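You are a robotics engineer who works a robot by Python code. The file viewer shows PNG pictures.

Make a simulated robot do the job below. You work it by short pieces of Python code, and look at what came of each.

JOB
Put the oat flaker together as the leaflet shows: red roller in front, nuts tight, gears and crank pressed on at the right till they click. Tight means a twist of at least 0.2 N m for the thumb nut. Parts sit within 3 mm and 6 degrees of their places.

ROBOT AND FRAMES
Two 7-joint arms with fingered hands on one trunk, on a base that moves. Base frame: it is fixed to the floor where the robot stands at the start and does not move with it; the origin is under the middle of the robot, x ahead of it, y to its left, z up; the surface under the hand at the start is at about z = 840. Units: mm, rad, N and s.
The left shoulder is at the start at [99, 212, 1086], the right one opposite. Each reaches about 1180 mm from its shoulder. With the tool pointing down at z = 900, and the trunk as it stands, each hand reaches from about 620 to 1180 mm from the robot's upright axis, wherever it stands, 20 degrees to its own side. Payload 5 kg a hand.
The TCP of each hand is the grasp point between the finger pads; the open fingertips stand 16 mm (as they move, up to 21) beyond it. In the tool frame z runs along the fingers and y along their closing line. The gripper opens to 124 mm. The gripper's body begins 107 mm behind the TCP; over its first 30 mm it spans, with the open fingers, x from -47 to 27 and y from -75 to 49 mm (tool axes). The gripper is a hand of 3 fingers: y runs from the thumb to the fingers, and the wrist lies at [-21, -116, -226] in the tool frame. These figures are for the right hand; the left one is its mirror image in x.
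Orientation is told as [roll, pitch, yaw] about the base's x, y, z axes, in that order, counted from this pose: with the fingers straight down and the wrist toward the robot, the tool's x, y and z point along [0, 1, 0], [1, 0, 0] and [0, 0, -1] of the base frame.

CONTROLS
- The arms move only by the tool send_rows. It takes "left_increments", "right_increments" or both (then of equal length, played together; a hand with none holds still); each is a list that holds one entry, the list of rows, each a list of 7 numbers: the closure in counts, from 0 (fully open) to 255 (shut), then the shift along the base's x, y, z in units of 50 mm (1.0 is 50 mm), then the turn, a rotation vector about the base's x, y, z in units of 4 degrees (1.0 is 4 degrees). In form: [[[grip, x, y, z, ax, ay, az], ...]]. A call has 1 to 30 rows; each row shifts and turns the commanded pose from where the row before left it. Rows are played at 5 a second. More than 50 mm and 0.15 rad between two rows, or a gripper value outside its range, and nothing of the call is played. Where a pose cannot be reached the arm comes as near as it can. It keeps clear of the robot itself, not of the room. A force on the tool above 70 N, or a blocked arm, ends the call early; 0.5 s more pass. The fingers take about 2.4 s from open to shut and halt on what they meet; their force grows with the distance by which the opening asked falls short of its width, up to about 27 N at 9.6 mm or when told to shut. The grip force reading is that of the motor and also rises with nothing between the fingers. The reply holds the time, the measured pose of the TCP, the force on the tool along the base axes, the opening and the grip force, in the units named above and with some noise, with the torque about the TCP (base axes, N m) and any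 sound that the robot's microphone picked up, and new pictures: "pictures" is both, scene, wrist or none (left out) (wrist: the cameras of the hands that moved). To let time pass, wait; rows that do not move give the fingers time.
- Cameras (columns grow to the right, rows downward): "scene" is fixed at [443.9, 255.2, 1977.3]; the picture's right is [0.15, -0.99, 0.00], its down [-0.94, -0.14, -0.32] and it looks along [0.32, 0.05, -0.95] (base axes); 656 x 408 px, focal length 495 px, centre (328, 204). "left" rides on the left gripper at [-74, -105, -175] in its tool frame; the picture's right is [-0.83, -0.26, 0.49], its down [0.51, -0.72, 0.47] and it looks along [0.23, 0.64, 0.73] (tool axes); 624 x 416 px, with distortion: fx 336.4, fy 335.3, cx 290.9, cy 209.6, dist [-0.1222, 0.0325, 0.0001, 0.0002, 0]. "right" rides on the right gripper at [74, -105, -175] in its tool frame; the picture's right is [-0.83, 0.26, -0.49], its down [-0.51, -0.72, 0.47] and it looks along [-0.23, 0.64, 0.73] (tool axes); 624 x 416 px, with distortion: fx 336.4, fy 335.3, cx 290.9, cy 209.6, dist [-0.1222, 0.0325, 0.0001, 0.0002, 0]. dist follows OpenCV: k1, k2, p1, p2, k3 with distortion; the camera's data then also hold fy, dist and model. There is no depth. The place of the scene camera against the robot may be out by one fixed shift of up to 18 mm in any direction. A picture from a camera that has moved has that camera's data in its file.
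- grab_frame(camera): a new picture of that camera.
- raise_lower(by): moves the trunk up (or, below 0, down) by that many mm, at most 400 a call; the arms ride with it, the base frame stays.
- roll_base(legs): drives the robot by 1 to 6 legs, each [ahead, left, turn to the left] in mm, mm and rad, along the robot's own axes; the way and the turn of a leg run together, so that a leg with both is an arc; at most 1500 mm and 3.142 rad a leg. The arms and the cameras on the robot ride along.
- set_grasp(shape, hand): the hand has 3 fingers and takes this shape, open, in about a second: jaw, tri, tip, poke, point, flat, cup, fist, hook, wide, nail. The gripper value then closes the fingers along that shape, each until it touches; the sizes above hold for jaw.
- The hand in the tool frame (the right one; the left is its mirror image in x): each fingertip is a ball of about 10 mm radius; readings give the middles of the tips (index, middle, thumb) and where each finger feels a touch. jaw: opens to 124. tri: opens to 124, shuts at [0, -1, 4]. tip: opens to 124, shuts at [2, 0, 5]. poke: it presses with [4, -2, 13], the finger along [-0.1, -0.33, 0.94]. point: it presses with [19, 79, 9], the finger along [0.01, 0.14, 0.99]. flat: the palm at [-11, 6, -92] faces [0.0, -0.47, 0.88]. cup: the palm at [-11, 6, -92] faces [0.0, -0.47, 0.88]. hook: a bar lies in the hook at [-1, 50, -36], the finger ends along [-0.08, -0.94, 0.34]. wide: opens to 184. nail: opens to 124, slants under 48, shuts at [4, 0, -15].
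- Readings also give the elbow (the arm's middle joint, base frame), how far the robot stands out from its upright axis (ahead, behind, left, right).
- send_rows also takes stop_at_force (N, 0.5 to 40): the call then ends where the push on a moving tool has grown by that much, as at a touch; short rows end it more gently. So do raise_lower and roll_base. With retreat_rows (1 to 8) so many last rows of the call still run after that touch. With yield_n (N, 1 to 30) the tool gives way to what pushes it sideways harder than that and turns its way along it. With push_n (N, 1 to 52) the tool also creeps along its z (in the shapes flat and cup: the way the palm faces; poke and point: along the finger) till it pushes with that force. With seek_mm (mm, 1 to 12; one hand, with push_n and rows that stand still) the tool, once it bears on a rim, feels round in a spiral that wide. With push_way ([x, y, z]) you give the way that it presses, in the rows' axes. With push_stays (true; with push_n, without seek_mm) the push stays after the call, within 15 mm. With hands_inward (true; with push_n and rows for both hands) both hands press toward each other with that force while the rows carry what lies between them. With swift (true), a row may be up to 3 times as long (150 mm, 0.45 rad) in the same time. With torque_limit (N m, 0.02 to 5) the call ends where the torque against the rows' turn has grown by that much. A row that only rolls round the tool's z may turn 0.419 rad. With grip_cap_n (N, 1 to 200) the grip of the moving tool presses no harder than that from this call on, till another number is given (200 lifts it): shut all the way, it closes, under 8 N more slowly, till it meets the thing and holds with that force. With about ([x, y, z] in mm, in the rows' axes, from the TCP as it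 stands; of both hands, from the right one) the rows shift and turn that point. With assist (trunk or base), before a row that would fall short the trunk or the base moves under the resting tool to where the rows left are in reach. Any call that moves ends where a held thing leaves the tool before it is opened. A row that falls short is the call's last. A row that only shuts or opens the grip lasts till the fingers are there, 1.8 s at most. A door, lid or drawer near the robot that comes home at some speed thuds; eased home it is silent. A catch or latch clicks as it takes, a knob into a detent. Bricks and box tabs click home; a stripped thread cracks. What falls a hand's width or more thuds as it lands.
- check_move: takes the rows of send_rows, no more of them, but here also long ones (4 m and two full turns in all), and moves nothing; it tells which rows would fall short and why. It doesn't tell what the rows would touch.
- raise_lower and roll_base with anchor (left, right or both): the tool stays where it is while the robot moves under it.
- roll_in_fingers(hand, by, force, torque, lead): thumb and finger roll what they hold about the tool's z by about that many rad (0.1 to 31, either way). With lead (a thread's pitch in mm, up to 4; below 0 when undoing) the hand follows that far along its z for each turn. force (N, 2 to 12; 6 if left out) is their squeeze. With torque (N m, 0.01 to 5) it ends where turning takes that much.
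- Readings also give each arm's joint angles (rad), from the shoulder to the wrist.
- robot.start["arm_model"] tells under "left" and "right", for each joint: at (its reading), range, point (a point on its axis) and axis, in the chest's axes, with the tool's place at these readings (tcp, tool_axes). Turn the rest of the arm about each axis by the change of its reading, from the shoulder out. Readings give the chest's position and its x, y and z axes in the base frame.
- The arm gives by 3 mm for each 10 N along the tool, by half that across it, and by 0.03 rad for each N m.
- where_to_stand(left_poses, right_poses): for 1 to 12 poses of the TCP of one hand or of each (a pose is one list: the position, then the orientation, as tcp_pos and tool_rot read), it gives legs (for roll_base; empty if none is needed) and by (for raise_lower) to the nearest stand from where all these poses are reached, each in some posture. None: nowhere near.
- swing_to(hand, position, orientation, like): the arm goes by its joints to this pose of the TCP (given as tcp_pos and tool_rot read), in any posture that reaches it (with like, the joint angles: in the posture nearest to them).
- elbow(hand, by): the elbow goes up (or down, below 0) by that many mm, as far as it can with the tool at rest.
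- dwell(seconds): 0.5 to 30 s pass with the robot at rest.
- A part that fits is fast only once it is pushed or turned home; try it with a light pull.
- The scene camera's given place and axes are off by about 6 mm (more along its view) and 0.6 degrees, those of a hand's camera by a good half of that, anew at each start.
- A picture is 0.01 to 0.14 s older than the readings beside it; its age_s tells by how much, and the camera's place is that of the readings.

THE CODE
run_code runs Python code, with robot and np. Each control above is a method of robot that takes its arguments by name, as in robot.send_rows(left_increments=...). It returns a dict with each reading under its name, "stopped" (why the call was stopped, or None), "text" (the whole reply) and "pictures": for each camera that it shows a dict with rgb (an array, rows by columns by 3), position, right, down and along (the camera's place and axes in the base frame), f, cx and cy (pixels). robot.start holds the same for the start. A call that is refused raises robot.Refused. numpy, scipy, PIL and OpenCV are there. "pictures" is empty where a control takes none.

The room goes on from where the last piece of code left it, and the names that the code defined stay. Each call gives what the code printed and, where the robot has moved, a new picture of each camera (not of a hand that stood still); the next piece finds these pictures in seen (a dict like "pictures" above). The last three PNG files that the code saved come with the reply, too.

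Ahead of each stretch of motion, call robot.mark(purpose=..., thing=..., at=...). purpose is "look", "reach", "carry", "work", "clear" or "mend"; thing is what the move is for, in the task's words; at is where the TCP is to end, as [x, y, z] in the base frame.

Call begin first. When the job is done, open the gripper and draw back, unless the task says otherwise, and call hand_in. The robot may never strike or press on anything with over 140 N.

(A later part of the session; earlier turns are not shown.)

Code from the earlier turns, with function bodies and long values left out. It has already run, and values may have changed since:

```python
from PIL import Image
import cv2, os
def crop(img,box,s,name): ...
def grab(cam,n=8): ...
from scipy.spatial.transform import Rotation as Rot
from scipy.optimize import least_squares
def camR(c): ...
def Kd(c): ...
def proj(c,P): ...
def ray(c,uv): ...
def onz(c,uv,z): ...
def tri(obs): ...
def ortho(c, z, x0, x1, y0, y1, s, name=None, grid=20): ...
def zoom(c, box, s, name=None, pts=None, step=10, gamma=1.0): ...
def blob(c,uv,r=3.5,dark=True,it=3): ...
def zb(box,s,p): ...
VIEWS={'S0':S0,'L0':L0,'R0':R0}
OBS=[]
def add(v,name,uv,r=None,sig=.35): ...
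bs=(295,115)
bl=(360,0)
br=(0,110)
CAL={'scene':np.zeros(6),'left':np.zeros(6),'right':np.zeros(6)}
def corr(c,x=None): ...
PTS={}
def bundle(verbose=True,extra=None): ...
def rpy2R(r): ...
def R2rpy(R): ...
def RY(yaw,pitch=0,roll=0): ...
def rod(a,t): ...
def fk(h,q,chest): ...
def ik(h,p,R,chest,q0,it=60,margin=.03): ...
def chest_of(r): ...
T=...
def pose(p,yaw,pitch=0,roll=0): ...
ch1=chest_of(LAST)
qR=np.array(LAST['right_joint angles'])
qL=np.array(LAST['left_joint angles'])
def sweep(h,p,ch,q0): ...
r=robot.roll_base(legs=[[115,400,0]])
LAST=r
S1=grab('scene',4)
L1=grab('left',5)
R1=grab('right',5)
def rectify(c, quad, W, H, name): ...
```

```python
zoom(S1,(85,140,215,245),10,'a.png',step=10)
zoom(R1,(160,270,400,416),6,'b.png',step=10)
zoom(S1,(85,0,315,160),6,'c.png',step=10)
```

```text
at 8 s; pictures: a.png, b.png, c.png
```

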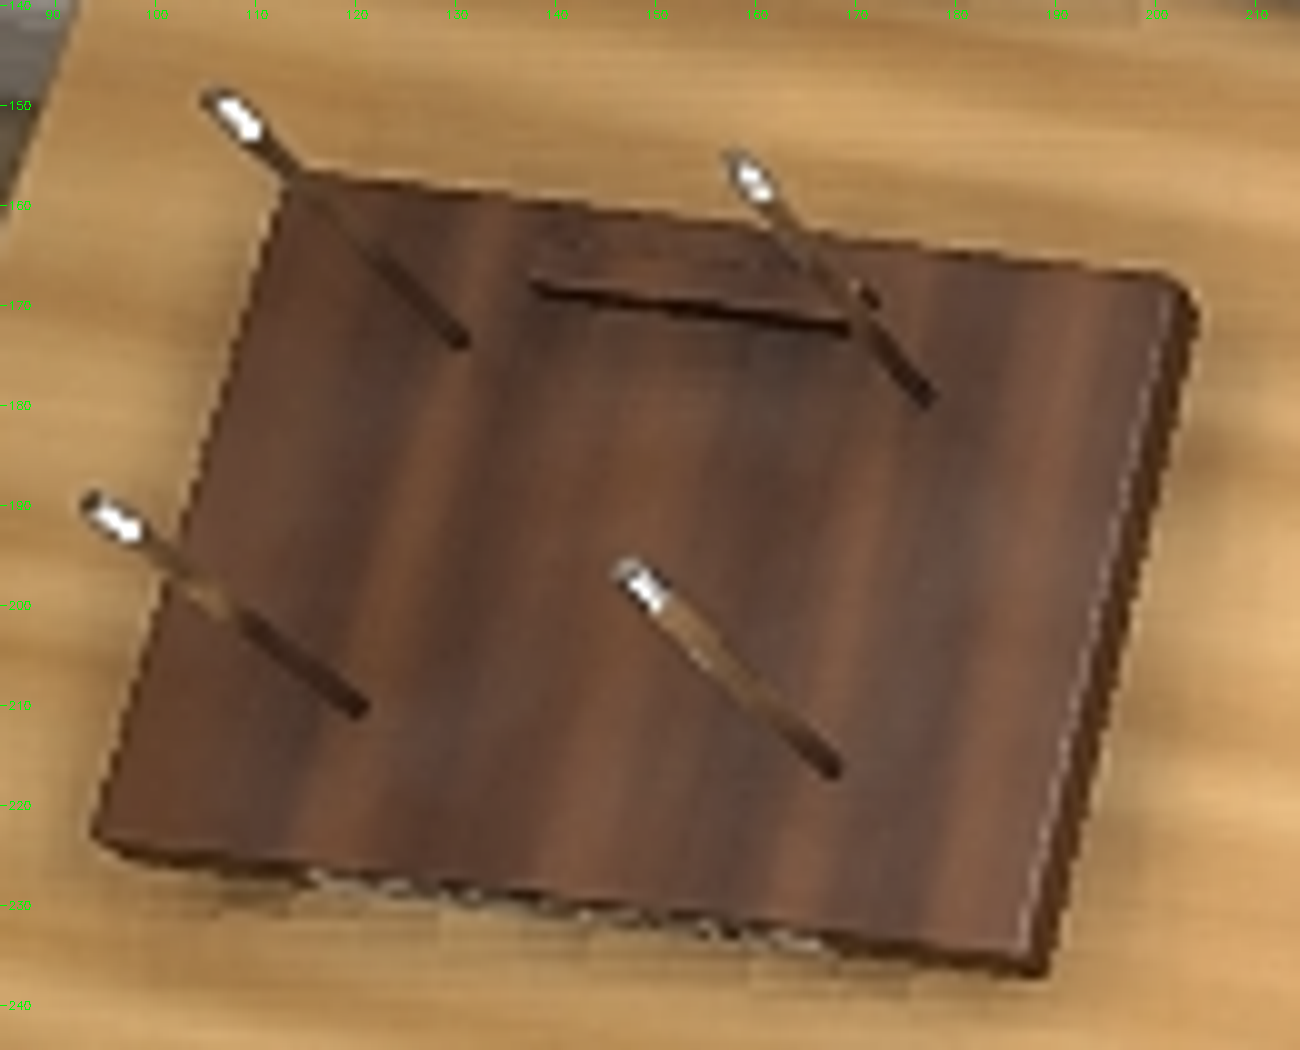

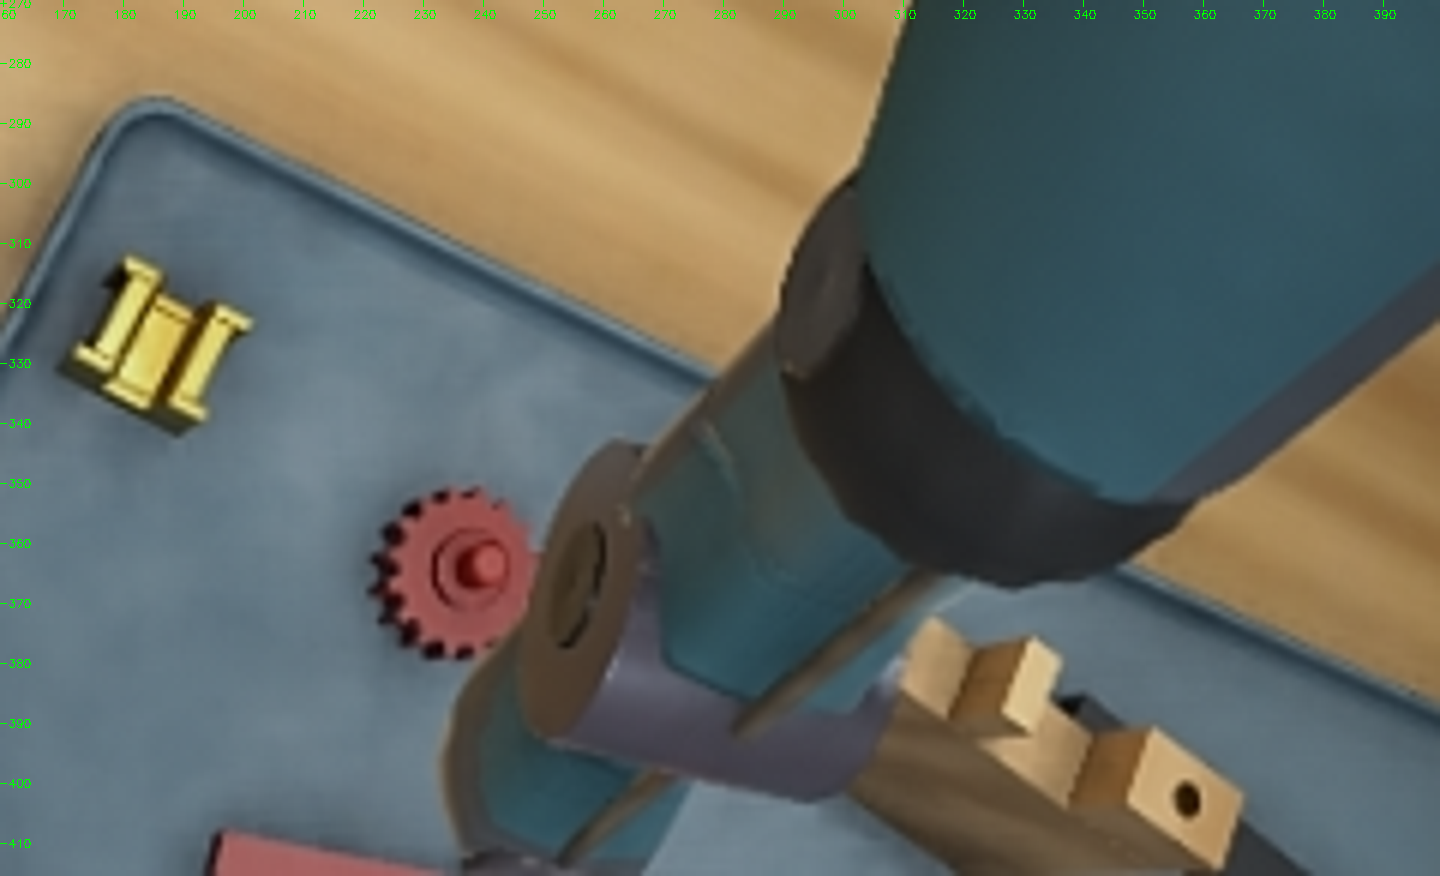

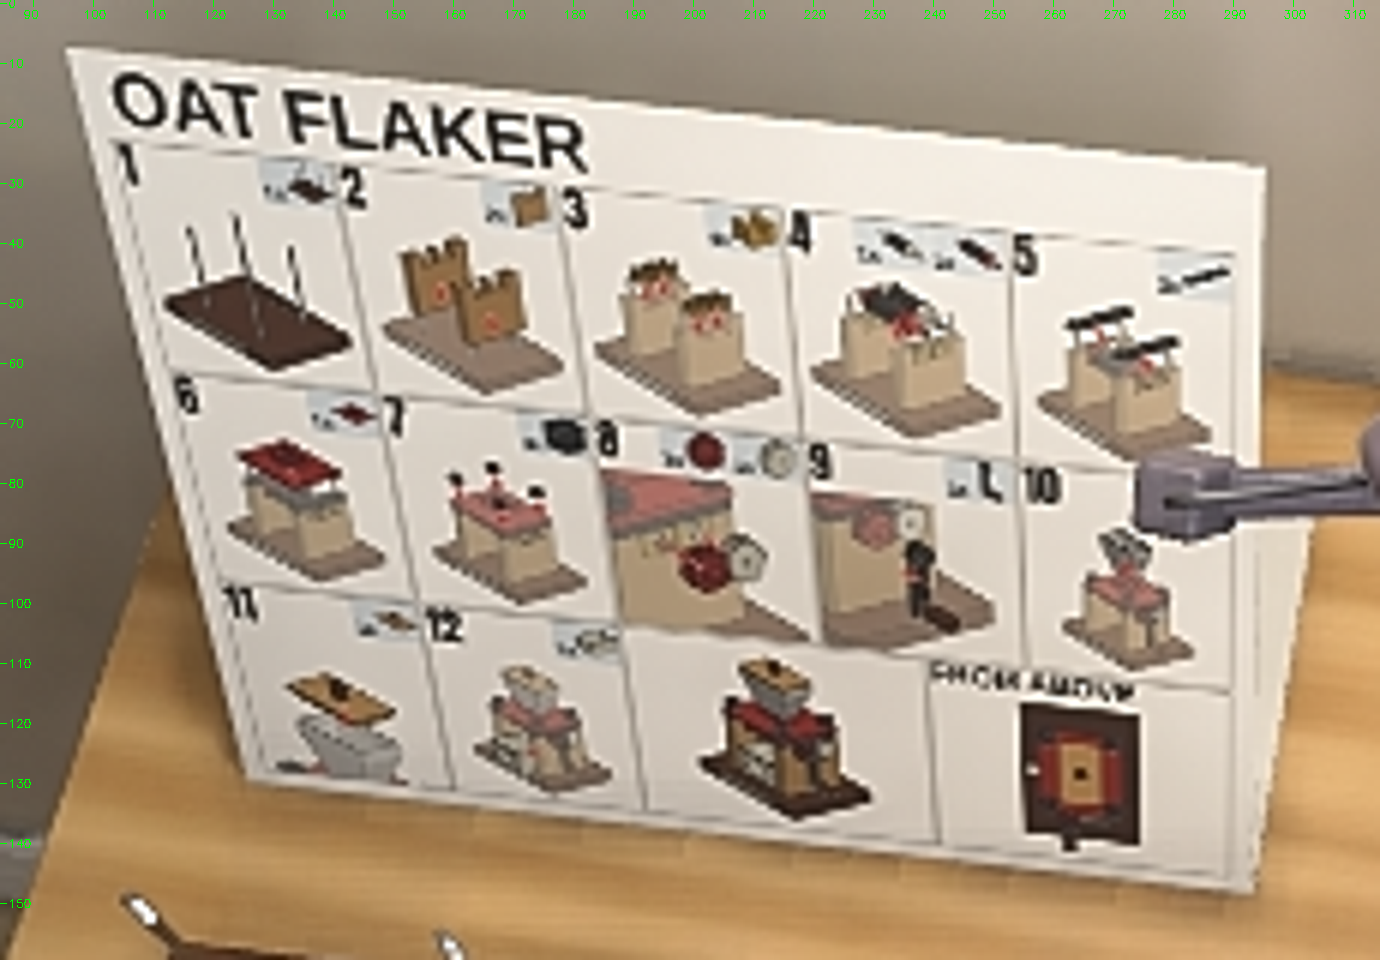

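```python
def addz(v,box,s,d,sig=.5,r=None):
    for n,p in d.items(): add(v,n,zb(box,s,p),r,sig)
addz('S0',(85,140),10,dict(t_bl=(216,99),t_br=(737,164),t_fl=(95,503),t_fr=(627,573),f_bl=(460,340),f_br=(926,398),f_fl=(357,709),f_fr=(832,768),c_bl=(293,170),c_fl=(92,833)),.5)
addz('L1',(370,100),5,dict(t_bl=(163,358),t_br=(603,73),t_fl=(394,664),t_fr=(928,344),f_bl=(273,620),f_br=(628,407),f_fl=(463,886),f_fr=(868,656),c_bl=(59,622),c_fl=(366,1122)),.4)
addz('S0',(85,0),6,dict(l_tl=(65,47),l_tr=(1266,168),l_br=(1253,891),l_bl=(247,781),l_dot=(1080,773),l_q1=(1021,702),l_q2=(1140,715),l_q3=(1140,845),l_q4=(1025,832)),.45)
addz('L1',(255,0),4.5,dict(l_tl=(12,160),l_bl=(488,870),l_br=(1489,236),l_dot=(1267,217),l_q1=(1175,173),l_q2=(1296,97),l_q3=(1356,258),l_q4=(1239,333)),.45)
addz('R1',(0,0),4.5,dict(l_tr=(923,428),l_br=(455,1362),l_dot=(267,1130),l_q1=(214,1002),l_q2=(384,1086),l_q3=(318,1250),l_q4=(157,1171)),.45)
addz('L0',(150,0),6,dict(l_tr=(624,2),l_br=(1172,838),l_dot=(912,832),l_q1=(799,795),l_q2=(923,713),l_q3=(1026,869),l_q4=(906,949)),.45)
add('R1','wA2',zb((160,270),6,(1187,799)),4.2)
def extra1(P):
    r=[]
    for k in ('bl','br','fl','fr'): r+=list((P['t_'+k]-P['f_'+k])[:2]/.3)
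    for grp in (['t_bl','t_br','t_fl','t_fr'],['f_bl','f_br','f_fl','f_fr','c_bl','c_fl'],['p_bl','p_br','p_fl','p_fr'],['wA1','wA2'],['sA1','sA2','sB1'],['n1','n2']):
        z=np.array([P[k][2] for k in grp]); r+=list((z-z.mean())/.3)
    return r
bundle(extra=extra1)
```

```text
scene [ 3.78  5.34 27.54 -2.63 -4.57  1.09] +- [3.86 4.09 2.47 3.47 2.71 1.49]
left [-1.06  0.81  2.57 -3.37 -2.5  -0.39] +- [2.06 2.1  2.21 2.92 2.28 1.96]
right [ 2.36  0.65 -2.16 -1.2   3.96  0.53] +- [2.23 2.07 2.12 3.75 3.28 1.88]
L0 rms 0.16 [ 0.04  0.15 -0.01 -0.76  0.18  0.23] []
L1 rms 0.24 [-0.06 -0.14  0.04  0.65 -0.24 -0.24] []
R0 rms 0.06 [ 0.13 -0.15  0.03  0.48  0.5   0.15] []
R1 rms 0.14 [-0.1   0.16 -0.05 -0.52 -0.39 -0.14] []
S0 rms 0.19  []
p_bl [866.1  233.17 855.9 ] [2.45 2.32 2.45]
p_br [880.67 142.24 855.9 ] [2.41 2.37 2.43]
p_fl [755.48 215.59 855.89] [2.35 2.26 2.45]
p_fr [770.36 124.59 855.86] [2.39 2.36 2.45]
wg [818.45 283.99 862.88] [2.66 2.3  3.04]
n1 [753.58 279.7  864.09] [2.57 2.28 3.02]
n2 [895.99 -79.49 864.09] [2.72 2.47 3.05]
wA1 [956.88 163.26 947.09] [2.3  2.36 2.36]
wA2 [936.97  73.69 947.08] [2.29 2.34 2.36]
sA1 [965.31  31.97 859.2 ] [2.85 2.41 3.54]
sA2 [941.86 -56.6  859.2 ] [2.82 2.46 3.55]
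sB1 [ 814.53 -110.5   859.21] [2.51 2.49 3.55]
crank [ 769.38 -146.01  863.77] [2.59 2.95 6.31]
t_bl [ 814.31  786.06 1000.3 ] [2.38 2.13 2.29]
t_br [ 817.58  673.59 1000.47] [2.36 2.19 2.28]
t_fl [ 722.99  784.33 1000.38] [2.27 2.1  2.3 ]
t_fr [ 725.23  671.92 1000.45] [2.25 2.15 2.29]
f_bl [814.46 786.18 865.88] [2.39 2.15 2.54]
f_br [817.53 673.61 865.79] [2.36 2.2  2.53]
f_fl [722.97 784.3  865.82] [2.29 2.11 2.54]
f_fr [725.17 671.96 865.8 ] [2.27 2.16 2.54]
c_bl [850.24 838.82 865.78] [2.51 2.24 2.55]
c_fl [682.72 834.55 865.85] [2.34 2.18 2.55]
l_tl [1084.36  844.34 1106.4 ] [2.81 2.29 2.46]
l_tr [1096.96  423.33 1106.12] [2.75 2.23 2.62]
l_br [946.22 419.11 845.54] [2.47 2.32 2.56]
l_bl [932.88 839.95 846.89] [2.95 2.37 3.48]
l_dot [967.7  489.67 889.76] [2.38 2.3  2.42]
l_q1 [982.16 513.39 916.56] [2.36 2.3  2.39]
l_q2 [983.94 466.16 915.55] [2.37 2.29 2.42]
l_q3 [952.92 465.43 863.02] [2.42 2.31 2.45]
l_q4 [951.88 512.84 862.81] [2.41 2.31 2.43]
at 8 s; pictures: none, as the robot has not moved
```

```python
from scipy.spatial.transform import Slerp
from scipy.ndimage import gaussian_filter1d
GRIP={'left':0,'right':0}
def cur(h,r=None):
    r=r or LAST; return np.array(r[h+'_tcp_pos'],float),rpy2R(r[h+'_tool_rot'])
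def g_of(mm): return float(np.clip(255*(1-mm/124),0,255))
def brief(r,hs=('right',)):
    print('t',r.get('t'),'stopped:',r['stopped'])
    for h in hs:
        print(' ',h,'p',r[h+'_tcp_pos'],'rpy',np.degrees(r[h+'_tool_rot']).round(2),'F',r[h+'_force'],'T',r[h+'_wrist_torque'],'open',r[h+'_opening'],'ff',r[h+'_finger_force'])
        print('   tips',r[h+'_fingertips'],'elbow',r[h+'_elbow'],'q',r[h+'_joint angles'])
    known=('t','tcp_pos','tool_rot','force','wrist_torque','opening','finger_force','shape','fingertips','joint angles','elbow','trunk travel left (down, up)','robot x, y, heading','stands out','chest position','chest axes')
    for l in r['text'].split('\n'):
        k=l.split(':')[0].replace('left_','').replace('right_','')
        if k not in known: print('   >',l)
def plan(h,wps,v=42,w=7.5,blend=18,n=None,start=None,g0=None):
    # wps: list of (pos,R or None,grip or None); returns rows along a smooth path with eased ends
    p0,R0=start or cur(h); ps=[p0];Rs=[R0];gs=[GRIP[h] if g0 is None else g0]
    for wp in wps:
        wp=list(wp)+[None]*(3-len(wp))
        ps.append(np.array(wp[0],float));Rs.append(Rs[-1] if wp[1] is None else wp[1]);gs.append(gs[-1] if wp[2] is None else wp[2])
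    seg=[max(np.linalg.norm(ps[i+1]-ps[i]),np.degrees(Rot.from_matrix(Rs[i+1]@Rs[i].T).magnitude())*v/w,.01) for i in range(len(ps)-1)]
    s=np.r_[0,np.cumsum(seg)];N=max(int(s[-1]),20);u=np.linspace(0,s[-1],N)
    P=np.stack([np.interp(u,s,np.array(ps)[:,k]) for k in range(3)],1);G=np.interp(u,s,gs)
    Q=Slerp(s,Rot.from_matrix(Rs))(u).as_quat()
    for i in range(1,N):
        if Q[i]@Q[i-1]<0:Q[i]*=-1
    def sm(A):
        k=min(N-1,int(4*blend*N/s[-1])+1);B=np.r_[2*A[0]-A[k:0:-1],A,2*A[-1]-A[-2:-k-2:-1]]
        return gaussian_filter1d(B,min(blend*N/s[-1],k/4),axis=0,mode='nearest')[k:k+N]
    if len(wps)>1 and blend: P=sm(P);Q=sm(Q)
    P[-1]=ps[-1]
    if n is None: n=int(np.ceil(s[-1]/v))+(2 if s[-1]>v else 1 if s[-1]>8 else 0)
    vel=np.ones(n)
    if n>=4: vel[0]=.45;vel[-1]=.25;vel[-2]=.65
    elif n>=2: vel[-1]=.5
    f=np.r_[0,np.cumsum(vel)]/vel.sum()*s[-1]
    Pn=np.stack([np.interp(f,u,P[:,k]) for k in range(3)],1);Qn=Rot.from_quat(np.stack([np.interp(f,u,Q[:,k]) for k in range(4)],1));Gn=np.interp(f,u,G)
    rows=[]
    for i in range(n):
        rv=np.degrees((Qn[i+1]*Qn[i].inv()).as_rotvec())/4
        rows.append([float(np.clip(round(Gn[i+1]),0,255))]+((Pn[i+1]-Pn[i])/50).tolist()+rv.tolist())
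    return rows
def send(h,rows,**kw):
    global LAST
    for i in range(0,len(rows),30):
        ch=rows[i:i+30]
        r=robot.send_rows(**{h+'_increments':[ch]},**kw); LAST=r; GRIP[h]=ch[-1][0]
        if r['stopped']: break
    return r
def check(h,rows):
    if len(rows)>30:
        R=np.array(rows);k=int(np.ceil(len(rows)/30));o=[]
        for i in range(0,len(rows),k):
            c=R[i:i+k];q=Rot.identity()
            for x in c:q=Rot.from_rotvec(np.radians(x[4:]*4))*q
            o.append([c[-1,0]]+c[:,1:4].sum(0).tolist()+(np.degrees(q.as_rotvec())/4).tolist())
        rows=o
    t=robot.check_move(**{h+'_increments':[rows]})['text']; return t.startswith('every row is in reach'),t
def go(h,wps,hold=0,quiet=False,pk={},**kw):
    rows=plan(h,wps,**pk); rows+=[[rows[-1][0],0,0,0,0,0,0]]*hold
    ok,t=check(h,rows)
    if not ok: raise RuntimeError(t)
    r=send(h,rows,**kw)
    if not quiet: brief(r,(h,))
    return r
def still(h,n=3,g=None,**kw): return send(h,[[GRIP[h] if g is None else g,0,0,0,0,0,0]]*n,**kw)
fr=[robot.grab_frame(camera='right')['pictures']['right'] for _ in range(6)]
print('noise',np.std([f['position'] for f in fr],0),np.std([f['along'] for f in fr],0)*1000)
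robot.mark(purpose='reach',thing='first side wall',at=[947,118.5,920])
r=go('right',[((947,135,1060),RY(-10),g_of(70)),((947,118.5,1005),RY(-12.5),g_of(62))])
R2=grab('right',4);VIEWS['R2']=R2
```

```text
noise [0. 0. 0.] [0. 0. 0.]
t 10.0 stopped: None
  right p [948.2, 116.7, 1003.5] rpy [ -0.17   0.17 -12.49] F [-0.4, -0.4, -0.3] T [0.02, 0.03, -0.02] open 61.0 ff 0.2
   tips [[7.6, 39.3, 4.2], [-15.5, 39.4, 5.3], [0.8, -41.8, 4.4]] elbow [485.6, -117.6, 1089.2] q [1.339, 0.75, -0.773, 1.707, 0.651, -1.506, 0.826]
   > right joints allow a turn about the tool's z of: [2.269, -3.491]
at 10 s; pictures: scene, right
```

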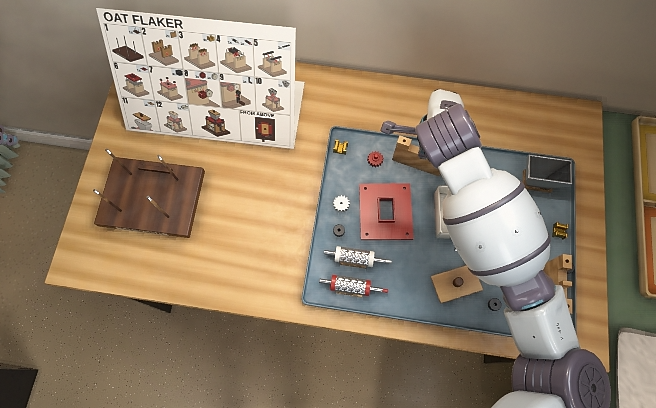

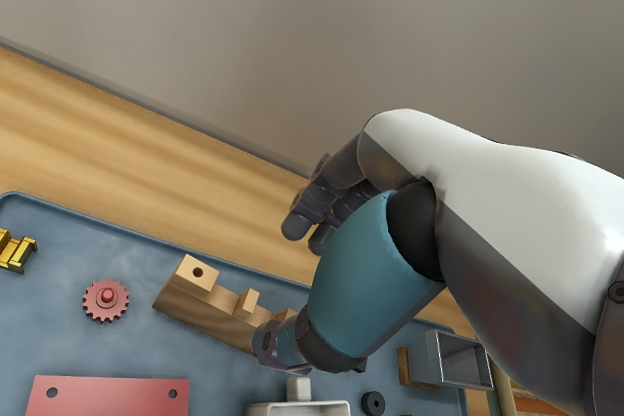

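```python
a=robot.grab_frame(camera='right');b=robot.grab_frame(camera='right')
print('img diff',np.abs(a['pictures']['right']['rgb'].astype(float)-b['pictures']['right']['rgb']).mean(), a['text'], a['taken'])
D=[]
for i in range(5):
    r=robot.dwell(seconds=.5); c=robot.grab_frame(camera='right')['pictures']['right']
    D.append(np.r_[r['right_tcp_pos'],np.array(r['right_tool_rot'])*1000,c['position'],c['along']*1000]); print(D[-1],r['right_joint angles'],r['right_force'],r['right_fingertips'])
print(np.std(D,0))
zoom(R2,(0,200,400,416),3.6,'a.png',step=20)
```

```text
img diff 1.7338074252136753 taken 
[ 948.3  117.  1003.7   -3.     3.  -218.   861.   213.9 1179.5  573.1 -367.  -732.7] [1.34, 0.75, -0.773, 1.707, 0.651, -1.508, 0.826] [0.6, -0.1, -0.4] [[7.9, 39.8, 5.0], [-15.7, 41.5, 3.3], [0.3, -41.1, 3.9]]
[ 948.3  117.1 1003.8   -3.     3.  -216.   861.   214.  1179.5  573.1 -366.9 -732.7] [1.34, 0.75, -0.773, 1.707, 0.651, -1.508, 0.826] [-0.5, 0.3, -0.5] [[7.9, 39.8, 5.0], [-15.7, 41.5, 3.3], [-0.4, -42.1, 3.8]]
[ 948.3  117.1 1003.8   -3.     3.  -216.   861.   214.  1179.6  573.1 -366.9 -732.7] [1.34, 0.75, -0.773, 1.707, 0.651, -1.508, 0.826] [0.6, -0.4, -0.1] [[7.9, 39.8, 5.0], [-15.7, 41.5, 3.3], [-0.4, -42.1, 3.8]]
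[ 948.3  117.1 1003.8   -3.     3.  -216.   861.   214.  1179.6  573.1 -366.9 -732.7] [1.34, 0.75, -0.773, 1.707, 0.651, -1.508, 0.826] [0.2, 0.5, 0.4] [[7.9, 39.8, 5.0], [-15.7, 41.5, 3.3], [-0.4, -42.1, 3.8]]
[ 948.3  117.1 1003.9   -3.     3.  -216.   861.   214.  1179.6  573.1 -366.9 -732.7] [1.34, 0.75, -0.773, 1.707, 0.651, -1.508, 0.826] [0.6, 0.6, 0.5] [[7.9, 39.8, 5.0], [-15.7, 41.5, 3.3], [-0.4, -42.1, 3.8]]
[0.   0.04 0.06 0.   0.   0.8  0.   0.04 0.05 0.   0.04 0.  ]
at 13 s; pictures: scene, a.png
```

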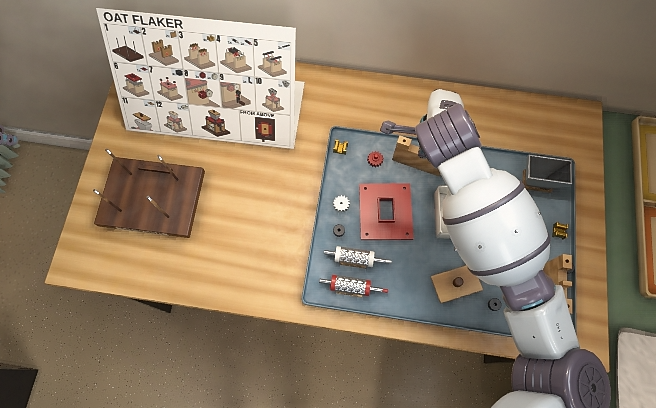

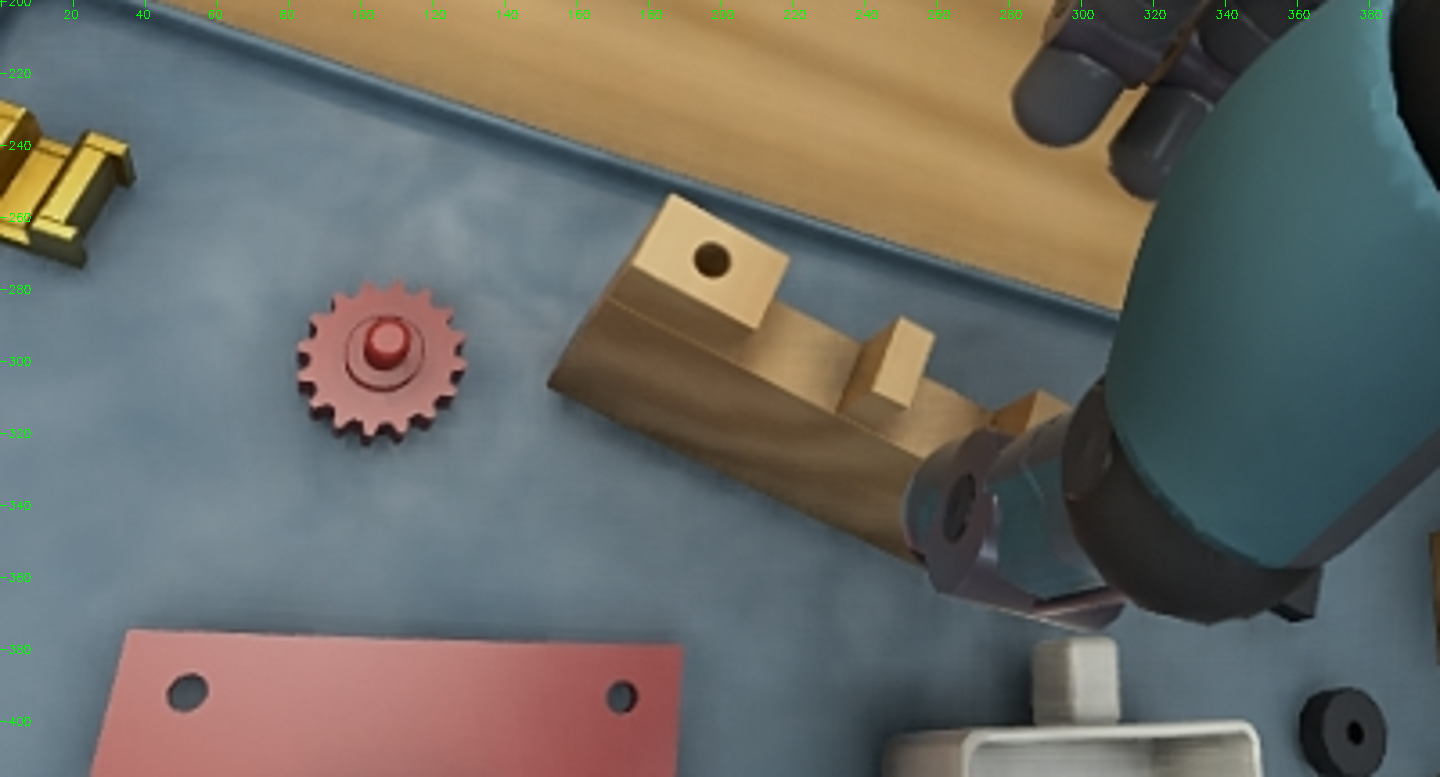

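```python
LAST=r
b2=(0,200)
add('R2','wA1',zb(b2,3.6,(712,259)),7)
addz('R2',b2,3.6,dict(p_bl=(187,692),p_br=(622,696),n2=(1355,733),rg=(387,337),wa=(631,263),wb=(672,193),wc=(790,258),wd=(755,331),we=(874,391),wf=(902,317),wg1=(935,335),wh=(907,409),wbot=(547,384),wn=(737,367),pc_bl=(127,630),pc_br=(683,646)),.4)
addz('R0',br,4,dict(rg=(100,170),wa=(209,90),wb=(258,65),wc=(321,123),wd=(274,149),we=(341,205),wf=(386,177),wg1=(403,196),wh=(356,225),wbot=(220,264),wn=(277,184),pc_br=(235,440),wi=(425,281),wj=(470,251),wk=(535,309),wl=(492,343),wbot2=(465,475)),.5)
addz('L0',bl,4.5,dict(rg=(335,313),wa=(383,104),wb=(364,79),wbot=(421,305),wbot2=(715,175),pc_bl=(374,485),pc_br=(615,292)),.6)
addz('R1',(160,270),6,dict(rg=(490,564),wf=(1033,637),wg1=(1062,660),we=(1000,710),wh=(1030,735),wi=(1126,776),wj=(1155,728),wk=(1244,798),wl=(1220,870),pc_bl=(222,831)),.5)
addz('S0',bs,4.5,dict(pc_bl=(290,310),pc_br=(517,307),rg=(364,186)),.5)
def extra1(P):
    r=[]
    for k in ('bl','br','fl','fr'): r+=list((P['t_'+k]-P['f_'+k])[:2]/.3)
    for grp in (['t_bl','t_br','t_fl','t_fr'],['f_bl','f_br','f_fl','f_fr','c_bl','c_fl'],['p_bl','p_br','p_fl','p_fr','pc_bl','pc_br'],['wA1','wA2','wa','wb','wc','wd','we','wf','wg1','wh','wi','wj','wk','wl'],['sA1','sA2','sB1'],['n1','n2'],['wbot','wbot2']):
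        z=np.array([P[k][2] for k in grp]); r+=list((z-z.mean())/.3)
    r+=list((P['wa']-P['wbot'])[:2]/.3)+list((P['wl']-P['wbot2'])[:2]/.3)
    return r
bundle(extra=extra1)
u=PTS['wA1']-PTS['wA2'];u/=np.linalg.norm(u);n_=np.cross(u,[0,0,1]);c_=(PTS['wA1']+PTS['wA2'])/2
print(c_,np.degrees(np.arctan2(n_[1],n_[0])))
for k in ['wA1','wA2','wa','wb','wc','wd','we','wf','wg1','wh','wi','wj','wk','wl','wn','wbot','wbot2']: print(k,np.array([u,n_,[0,0,1]])@(PTS[k]-c_))
```

```text
scene [ 0.77  2.51 29.23 -3.19 -4.43  1.32] +- [3.55 3.9  2.55 3.35 2.57 1.45]
left [-3.49  0.39  5.02 -4.36 -3.04  0.33] +- [2.18 1.91 2.23 2.7  2.21 1.86]
right [ 1.9  -0.46 -1.28  1.87  1.02  2.04] +- [2.01 1.85 2.09 2.31 1.94 1.44]
L0 rms 0.24 [ 0.    0.16  0.05 -0.97 -0.03  0.24] []
L1 rms 0.24 [-0.04 -0.16  0.    0.81 -0.04 -0.23] []
R0 rms 0.43 [ 0.08 -0.22 -0.05  0.56 -0.04  0.33] [('wi', [0.6, -2.2])]
R1 rms 0.36 [-0.18  0.19 -0.24 -0.97 -0.45  0.25] [('wi', [-0.4, 1.8])]
R2 rms 0.15 [ 0.13  0.01  0.28  0.36  0.53 -0.55] []
S0 rms 0.23  []
p_bl [867.93 236.86 855.35] [1.89 1.87 2.33]
p_br [882.41 145.84 855.35] [1.88 1.89 2.33]
p_fl [757.54 218.87 855.29] [1.9  1.89 2.34]
p_fr [772.39 127.98 855.26] [1.93 1.92 2.34]
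wg [820.53 287.22 862.22] [2.26 1.93 3.  ]
n1 [755.59 282.95 863.64] [1.9  1.87 2.45]
n2 [897.73 -76.15 863.64] [1.91 1.94 2.44]
wA1 [958.72 166.62 946.61] [1.81 1.9  2.3 ]
wA2 [938.82  76.87 946.6 ] [1.82 1.91 2.3 ]
sA1 [967.16  35.39 859.09] [2.34 1.94 3.46]
sA2 [943.68 -53.21 859.09] [2.31 1.97 3.47]
sB1 [ 816.41 -107.23  859.08] [2.02 2.03 3.47]
crank [ 771.55 -143.13  862.34] [2.12 2.61 6.12]
t_bl [ 816.25  788.78 1000.25] [2.1  1.95 2.37]
t_br [ 819.46  676.5  1000.41] [2.04 1.92 2.36]
t_fl [ 725.07  787.04 1000.34] [1.99 1.94 2.37]
t_fr [ 727.27  674.82 1000.41] [1.94 1.92 2.37]
f_bl [816.4  788.92 865.82] [2.1  1.96 2.58]
f_br [819.42 676.52 865.73] [2.04 1.93 2.57]
f_fl [725.05 787.04 865.76] [2.   1.95 2.58]
f_fr [727.21 674.86 865.74] [1.95 1.92 2.58]
c_bl [852.16 841.55 865.72] [2.24 2.05 2.59]
c_fl [684.84 837.28 865.79] [2.06 2.03 2.59]
l_tl [1086.15  846.89 1106.  ] [2.6  2.1  2.52]
l_tr [1099.63  425.93 1105.07] [2.4  1.96 2.61]
l_br [948.01 422.2  844.99] [2.03 1.94 2.56]
l_bl [934.79 842.7  846.68] [2.7  2.15 3.51]
l_dot [969.47 492.73 889.3 ] [1.99 1.93 2.44]
l_q1 [983.92 516.44 916.11] [2.   1.94 2.42]
l_q2 [985.79 469.17 914.95] [1.98 1.93 2.43]
l_q3 [954.69 468.52 862.54] [2.   1.93 2.47]
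l_q4 [953.57 515.96 862.5 ] [2.02 1.94 2.46]
rg [946.14 222.53 877.28] [1.91 1.89 2.54]
wa [953.21 182.16 946.58] [1.82 1.89 2.3 ]
wb [970.55 178.04 946.61] [1.82 1.9  2.31]
wc [964.14 150.63 946.55] [1.82 1.91 2.31]
wd [946.69 154.63 946.54] [1.81 1.91 2.31]
we [940.99 127.47 946.53] [1.81 1.92 2.3 ]
wf [958.37 123.66 946.58] [1.81 1.92 2.3 ]
wg1 [956.23 115.51 946.6 ] [1.82 1.92 2.31]
wh [938.67 119.66 946.58] [1.81 1.92 2.3 ]
wbot [953.11 182.19 849.26] [1.84 1.9  2.53]
wn [943.9  152.91 931.03] [1.9  1.93 2.73]
pc_bl [877.37 252.51 855.26] [1.89 1.87 2.34]
pc_br [895.84 133.7  855.26] [1.89 1.91 2.34]
wi [936.2   94.14 946.48] [2.18 2.05 2.31]
wj [950.43  88.59 946.59] [1.86 1.95 2.31]
wk [943.82  61.66 946.58] [1.86 1.95 2.31]
wl [927.11  65.69 946.48] [1.85 1.94 2.31]
wbot2 [927.22  65.71 849.36] [1.87 1.95 2.53]
[948.77 121.74 946.6 ] -12.49919617089982
wA1 [45.96  0.    0.01]
wA2 [-45.96  -0.    -0.01]
wa [59.95 -8.74 -0.03]
wb [59.68  9.08  0.01]
wc [31.52  8.76 -0.05]
wd [31.66 -9.15 -0.06]
we [ 3.91 -8.84 -0.07]
wf [ 3.95  8.95 -0.03]
wg1 [-4.47  8.63 -0.  ]
wh [-4.22 -9.41 -0.03]
wi [-29.67  -6.3   -0.12]
wj [-32.01   8.79  -0.02]
wk [-59.73   8.17  -0.03]
wl [-59.41  -9.02  -0.12]
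wn [ 29.37 -11.51 -15.57]
wbot [ 59.93  -8.85 -97.35]
wbot2 [-59.38  -8.91 -97.25]
at 13 s; pictures: none, as the robot has not moved
```

```python
def t2w(h,p,r=None):
    P,R=cur(h,r); return P+np.asarray(p,float)@R.T
def w2t(h,p,r=None):
    P,R=cur(h,r); return (np.asarray(p,float)-P)@R
c=corr(R2); tips=t2w('right',LAST['right_fingertips'])
zoom(R2,(240,180,360,380),6,'a.png',pts=proj(c,tips),step=20)
r=go('right',[((948.8,121.7,970),RY(-12.5),g_of(50)),((948.8,121.7,918),None,g_of(42))])
R3=grab('right',3);VIEWS['R3']=R3
c=corr(R3); tips=t2w('right',LAST['right_fingertips'])
zoom(R3,(120,160,400,400),4.5,'b.png',pts=proj(c,np.r_[tips,[PTS[k] for k in ['wA1','wa','wb','wc','wd','wbot','rg']]]),step=20)
```

```text
t 14.0 stopped: None
  right p [947.6, 123.9, 918.5] rpy [  0.06  -0.23 -12.26] F [0.7, 1.2, -0.9] T [-0.02, -0.01, 0.01] open 43.0 ff 0.0
   tips [[8.3, 29.1, 5.2], [-15.1, 31.8, 4.1], [-0.2, -30.6, 2.7]] elbow [469.0, -114.8, 1052.9] q [1.239, 0.74, -0.81, 1.677, 0.571, -1.384, 0.862]
   > right joints allow a turn about the tool's z of: [1.047, -3.491]
at 14 s; pictures: scene, right, a.png, b.png
```

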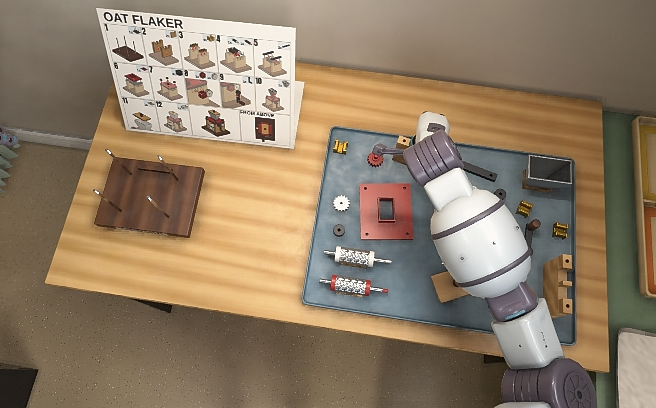

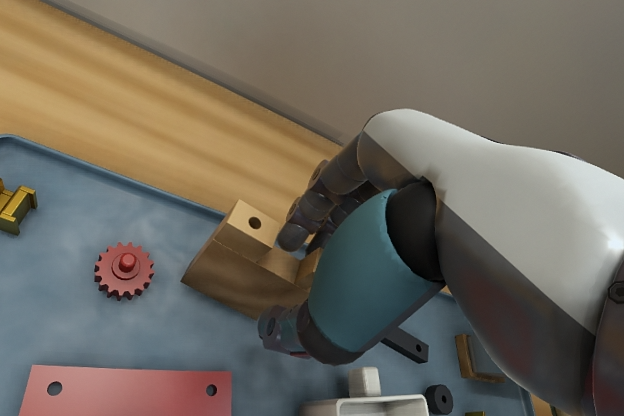

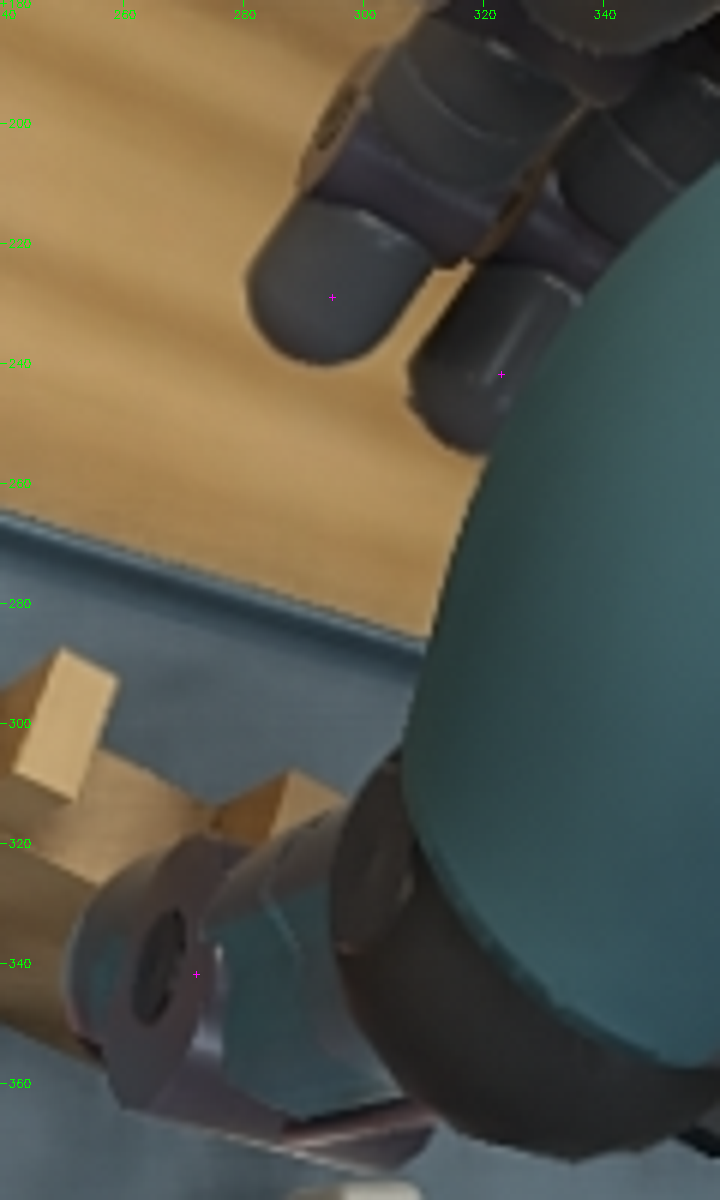

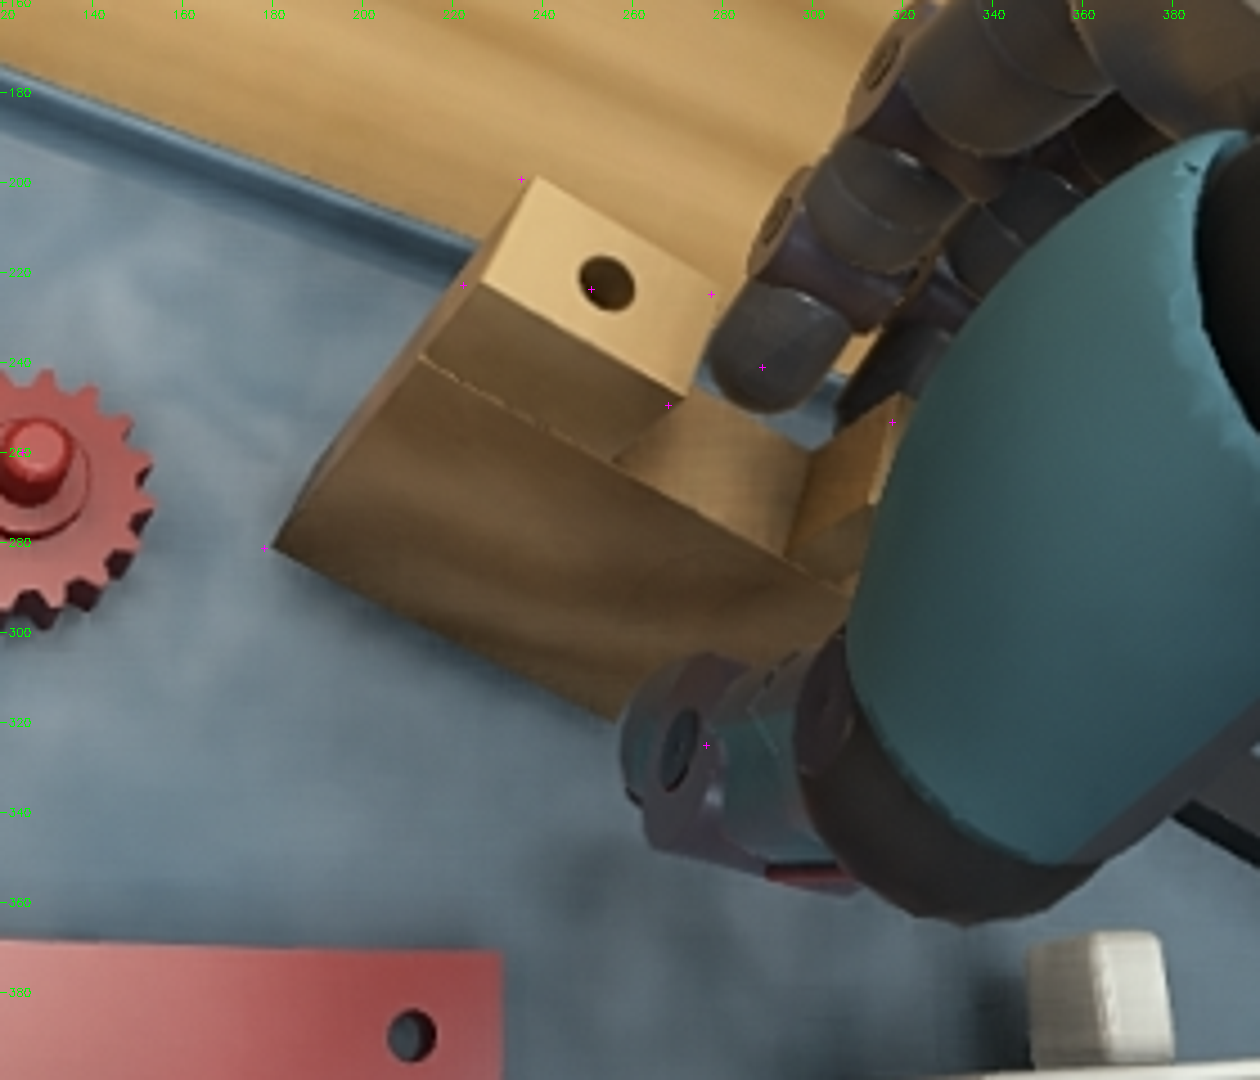

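```python
b3=(120,160)
add('R3','wA1',zb(b3,4.5,(607,283)),9)
addz('R3',b3,4.5,dict(wa=(481,280),wb=(537,176),wd=(686,398),wbot=(271,546),wn=(614,461),rg=(38,447),p_br=(411,1035),pc_br=(502,953)),.4)
add('R3','p_bl',(55,388),9); add('R3','n2',(443,399),4,.5); add('R3','sA2',(418,348),4,.5)
for v in ('R2','R3'):
    c=VIEWS[v];print(v,c['position'],c['along'])
print(w2t('right',R3['position']),cur('right')[1].T@camR(R3).T)
import inspect
PVS=[.7,.7,.7,1.5,1.5,1.5]
def bundle(verbose=True,extra=None,show=None):
    from collections import Counter
    cnt=Counter(o[1] for o in OBS)
    names=[n for n in cnt if cnt[n]>=2]
    obs=[o for o in OBS if o[1] in names]
    for n in names:
        if n not in PTS: PTS[n]=tri([(corr(VIEWS[o[0]]),o[2]) for o in obs if o[1]==n])[0]
    vs=sorted({o[0] for o in obs}); hv=[v for v in vs if VIEWS[v]['cam']!='scene']
    x0=np.r_[CAL['scene'],CAL['left'],CAL['right'],np.concatenate([PV.get(v,np.zeros(6)) for v in hv]),np.concatenate([PTS[n] for n in names])]
    idx={n:i for i,n in enumerate(names)}
    byv={v:[o for o in obs if o[0]==v] for v in vs}
    D={v:([idx[o[1]] for o in byv[v]],np.array([o[2] for o in byv[v]]),np.array([o[3] for o in byv[v]])[:,None]) for v in vs}
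    cache={}
    def f(x,out=False):
        cal=dict(scene=x[:6],left=x[6:12],right=x[12:18]);pv=x[18:18+6*len(hv)].reshape(-1,6);P=x[18+6*len(hv):].reshape(-1,3)
        r=[x[:6]/[12,12,16,8,8,8],x[6:12]/[2.5,2.5,2.5,5,5,5],x[12:18]/[2.5,2.5,2.5,5,5,5],(pv/PVS).ravel()]
        res={}
        for v in vs:
            c=VIEWS[v]; xx=cal[c['cam']]+(pv[hv.index(v)] if v in hv else 0); key=(v,xx.tobytes())
            if key not in cache: cache[key]=corr(c,xx)
            e=proj(cache[key],P[D[v][0]])-D[v][1]
            res[v]=e; r.append((e/D[v][2]).ravel())
        if extra: r.append(np.array(extra({n:P[idx[n]] for n in names}),float))
        if out: return cal,pv,P,res
        return np.concatenate(r)
    s=least_squares(f,x0,loss='soft_l1',f_scale=2.,max_nfev=25,x_scale='jac')
    cal,pv,P,res=f(s.x,True); CAL.update({k:v.copy() for k,v in cal.items()})
    for n in names: PTS[n]=P[idx[n]].copy()
    for v in hv: PV[v]=pv[hv.index(v)].copy()
    cov=np.linalg.inv(s.jac.T@s.jac); sd=np.sqrt(np.diag(cov))
    if verbose:
        for i,k in enumerate(('scene','left','right')): print(k,CAL[k],'+-',sd[6*i:6*i+6])
        for v in vs: print(v,'rms',np.sqrt((res[v]**2).mean()).round(2),PV.get(v,''),[(o[1],e.round(1).tolist()) for o,e in zip(byv[v],res[v]) if np.abs(e).max()>2.5*o[3]])
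        for n in (show or []): print(n,PTS[n],sd[18+6*len(hv)+3*idx[n]:][:3])
PV={}
def cv(v): return corr(VIEWS[v],CAL[VIEWS[v]['cam']]+PV.get(v,0))
OBS[:]=[o for o in OBS if o[1]!='wi']
def extra1(P):
    r=[]
    for k in ('bl','br','fl','fr'): r+=list((P['t_'+k]-P['f_'+k])[:2]/.3)
    for grp in (['t_bl','t_br','t_fl','t_fr'],['f_bl','f_br','f_fl','f_fr','c_bl','c_fl'],['p_bl','p_br','p_fl','p_fr','pc_bl','pc_br'],['wA1','wA2','wa','wb','wc','wd','we','wf','wg1','wh','wj','wk','wl'],['sA1','sA2','sB1'],['n1','n2'],['wbot','wbot2']):
        z=np.array([P[k][2] for k in grp]); r+=list((z-z.mean())/.3)
    r+=list((P['wa']-P['wbot'])[:2]/.3)+list((P['wl']-P['wbot2'])[:2]/.3)
    return r
bundle(extra=extra1,show=['wA1','wA2','wbot','wn','t_bl','t_br','t_fl','t_fr','f_fr'])
```

```text
R2 [ 861.   213.6 1179.3] [ 0.57 -0.37 -0.73]
R3 [ 860.1  218.2 1092.2] [ 0.58 -0.36 -0.73]
[  73.74 -104.83 -174.05] [[-0.83 -0.51 -0.23]
 [ 0.26 -0.72  0.64]
 [-0.49  0.47  0.73]]
scene [ 1.62  3.18 28.71 -3.32 -3.66  0.82] +- [3.68 3.98 2.77 3.4  2.68 1.96]
left [-1.65  0.14  3.58 -3.17 -3.04  0.12] +- [2.08 1.98 2.27 2.87 2.36 2.26]
right [ 2.22  1.01 -2.21  3.12  3.13  0.12] +- [2.09 1.94 2.14 2.59 2.21 1.99]
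L0 rms 0.22 [-0.12  0.27  0.14 -1.34 -0.38  0.12] []
L1 rms 0.25 [-0.   -0.26  0.09  1.    0.11 -0.11] []
R0 rms 0.3 [ 0.37 -0.55 -0.27  0.5  -0.06  0.6 ] []
R1 rms 0.18 [-0.17  0.31 -0.43 -0.99 -0.35  0.52] []
R2 rms 0.52 [ 0.6  -0.03  1.38  0.63  0.45 -0.8 ] [('wn', [-1.9, -2.2])]
R3 rms 0.27 [-0.63  0.32 -0.49  0.1   0.24 -0.31] []
S0 rms 0.22  []
wA1 [957.56 164.98 947.68] [2.02 2.05 2.38]
wA2 [937.87  75.27 947.68] [2.05 2.09 2.38]
wbot [951.98 180.49 849.88] [2.04 2.06 2.64]
wn [945.36 152.26 927.73] [2.09 2.1  2.65]
t_bl [ 815.21  786.43 1001.01] [2.28 2.11 2.42]
t_br [ 818.4   674.24 1001.17] [2.19 2.06 2.41]
t_fl [ 724.11  784.76 1001.09] [2.16 2.08 2.42]
t_fr [ 726.26  672.65 1001.16] [2.09 2.03 2.41]
f_fr [726.22 672.69 866.8 ] [2.1  2.04 2.7 ]
at 14 s; pictures: none, as the robot has not moved
```

```python
r=send('right',[[255,0,0,0,0,0,0]],grip_cap_n=200); brief(r)
R4=grab('right',3);VIEWS['R4']=R4
c=corr(R4,CAL['right']+PV['R3']); tips=t2w('right',LAST['right_fingertips'])
zoom(R4,(120,160,400,400),4.5,'b.png',pts=proj(c,np.r_[tips,[PTS[k] for k in ['wA1','wa','wb','wc','wd','wbot','rg']]]),step=20)
```

```text
t 15.7 stopped: None
  right p [947.4, 124.0, 918.7] rpy [  0.06  -0.23 -12.26] F [0.7, 0.3, 0.1] T [0.02, -0.04, 0.0] open 14.3 ff 26.8
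   tips [[8.1, 12.9, 5.2], [-14.5, 12.6, 5.1], [-0.8, -22.3, 2.7]] elbow [469.0, -114.8, 1052.9] q [1.239, 0.74, -0.808, 1.677, 0.571, -1.382, 0.862]
   > left_mean force: [0.06, 0.08, -0.26]
   > right_mean force: [0.01, -0.1, 0.29]
   > right_touch: [[7.9, 5.1, 5.0], [-15.2, 5.6, 5.4], [0.8, -13.5, 3.1]]
   > right joints allow a turn about the tool's z of: [1.047, -3.491]
at 16 s; pictures: scene, right, b.png
```

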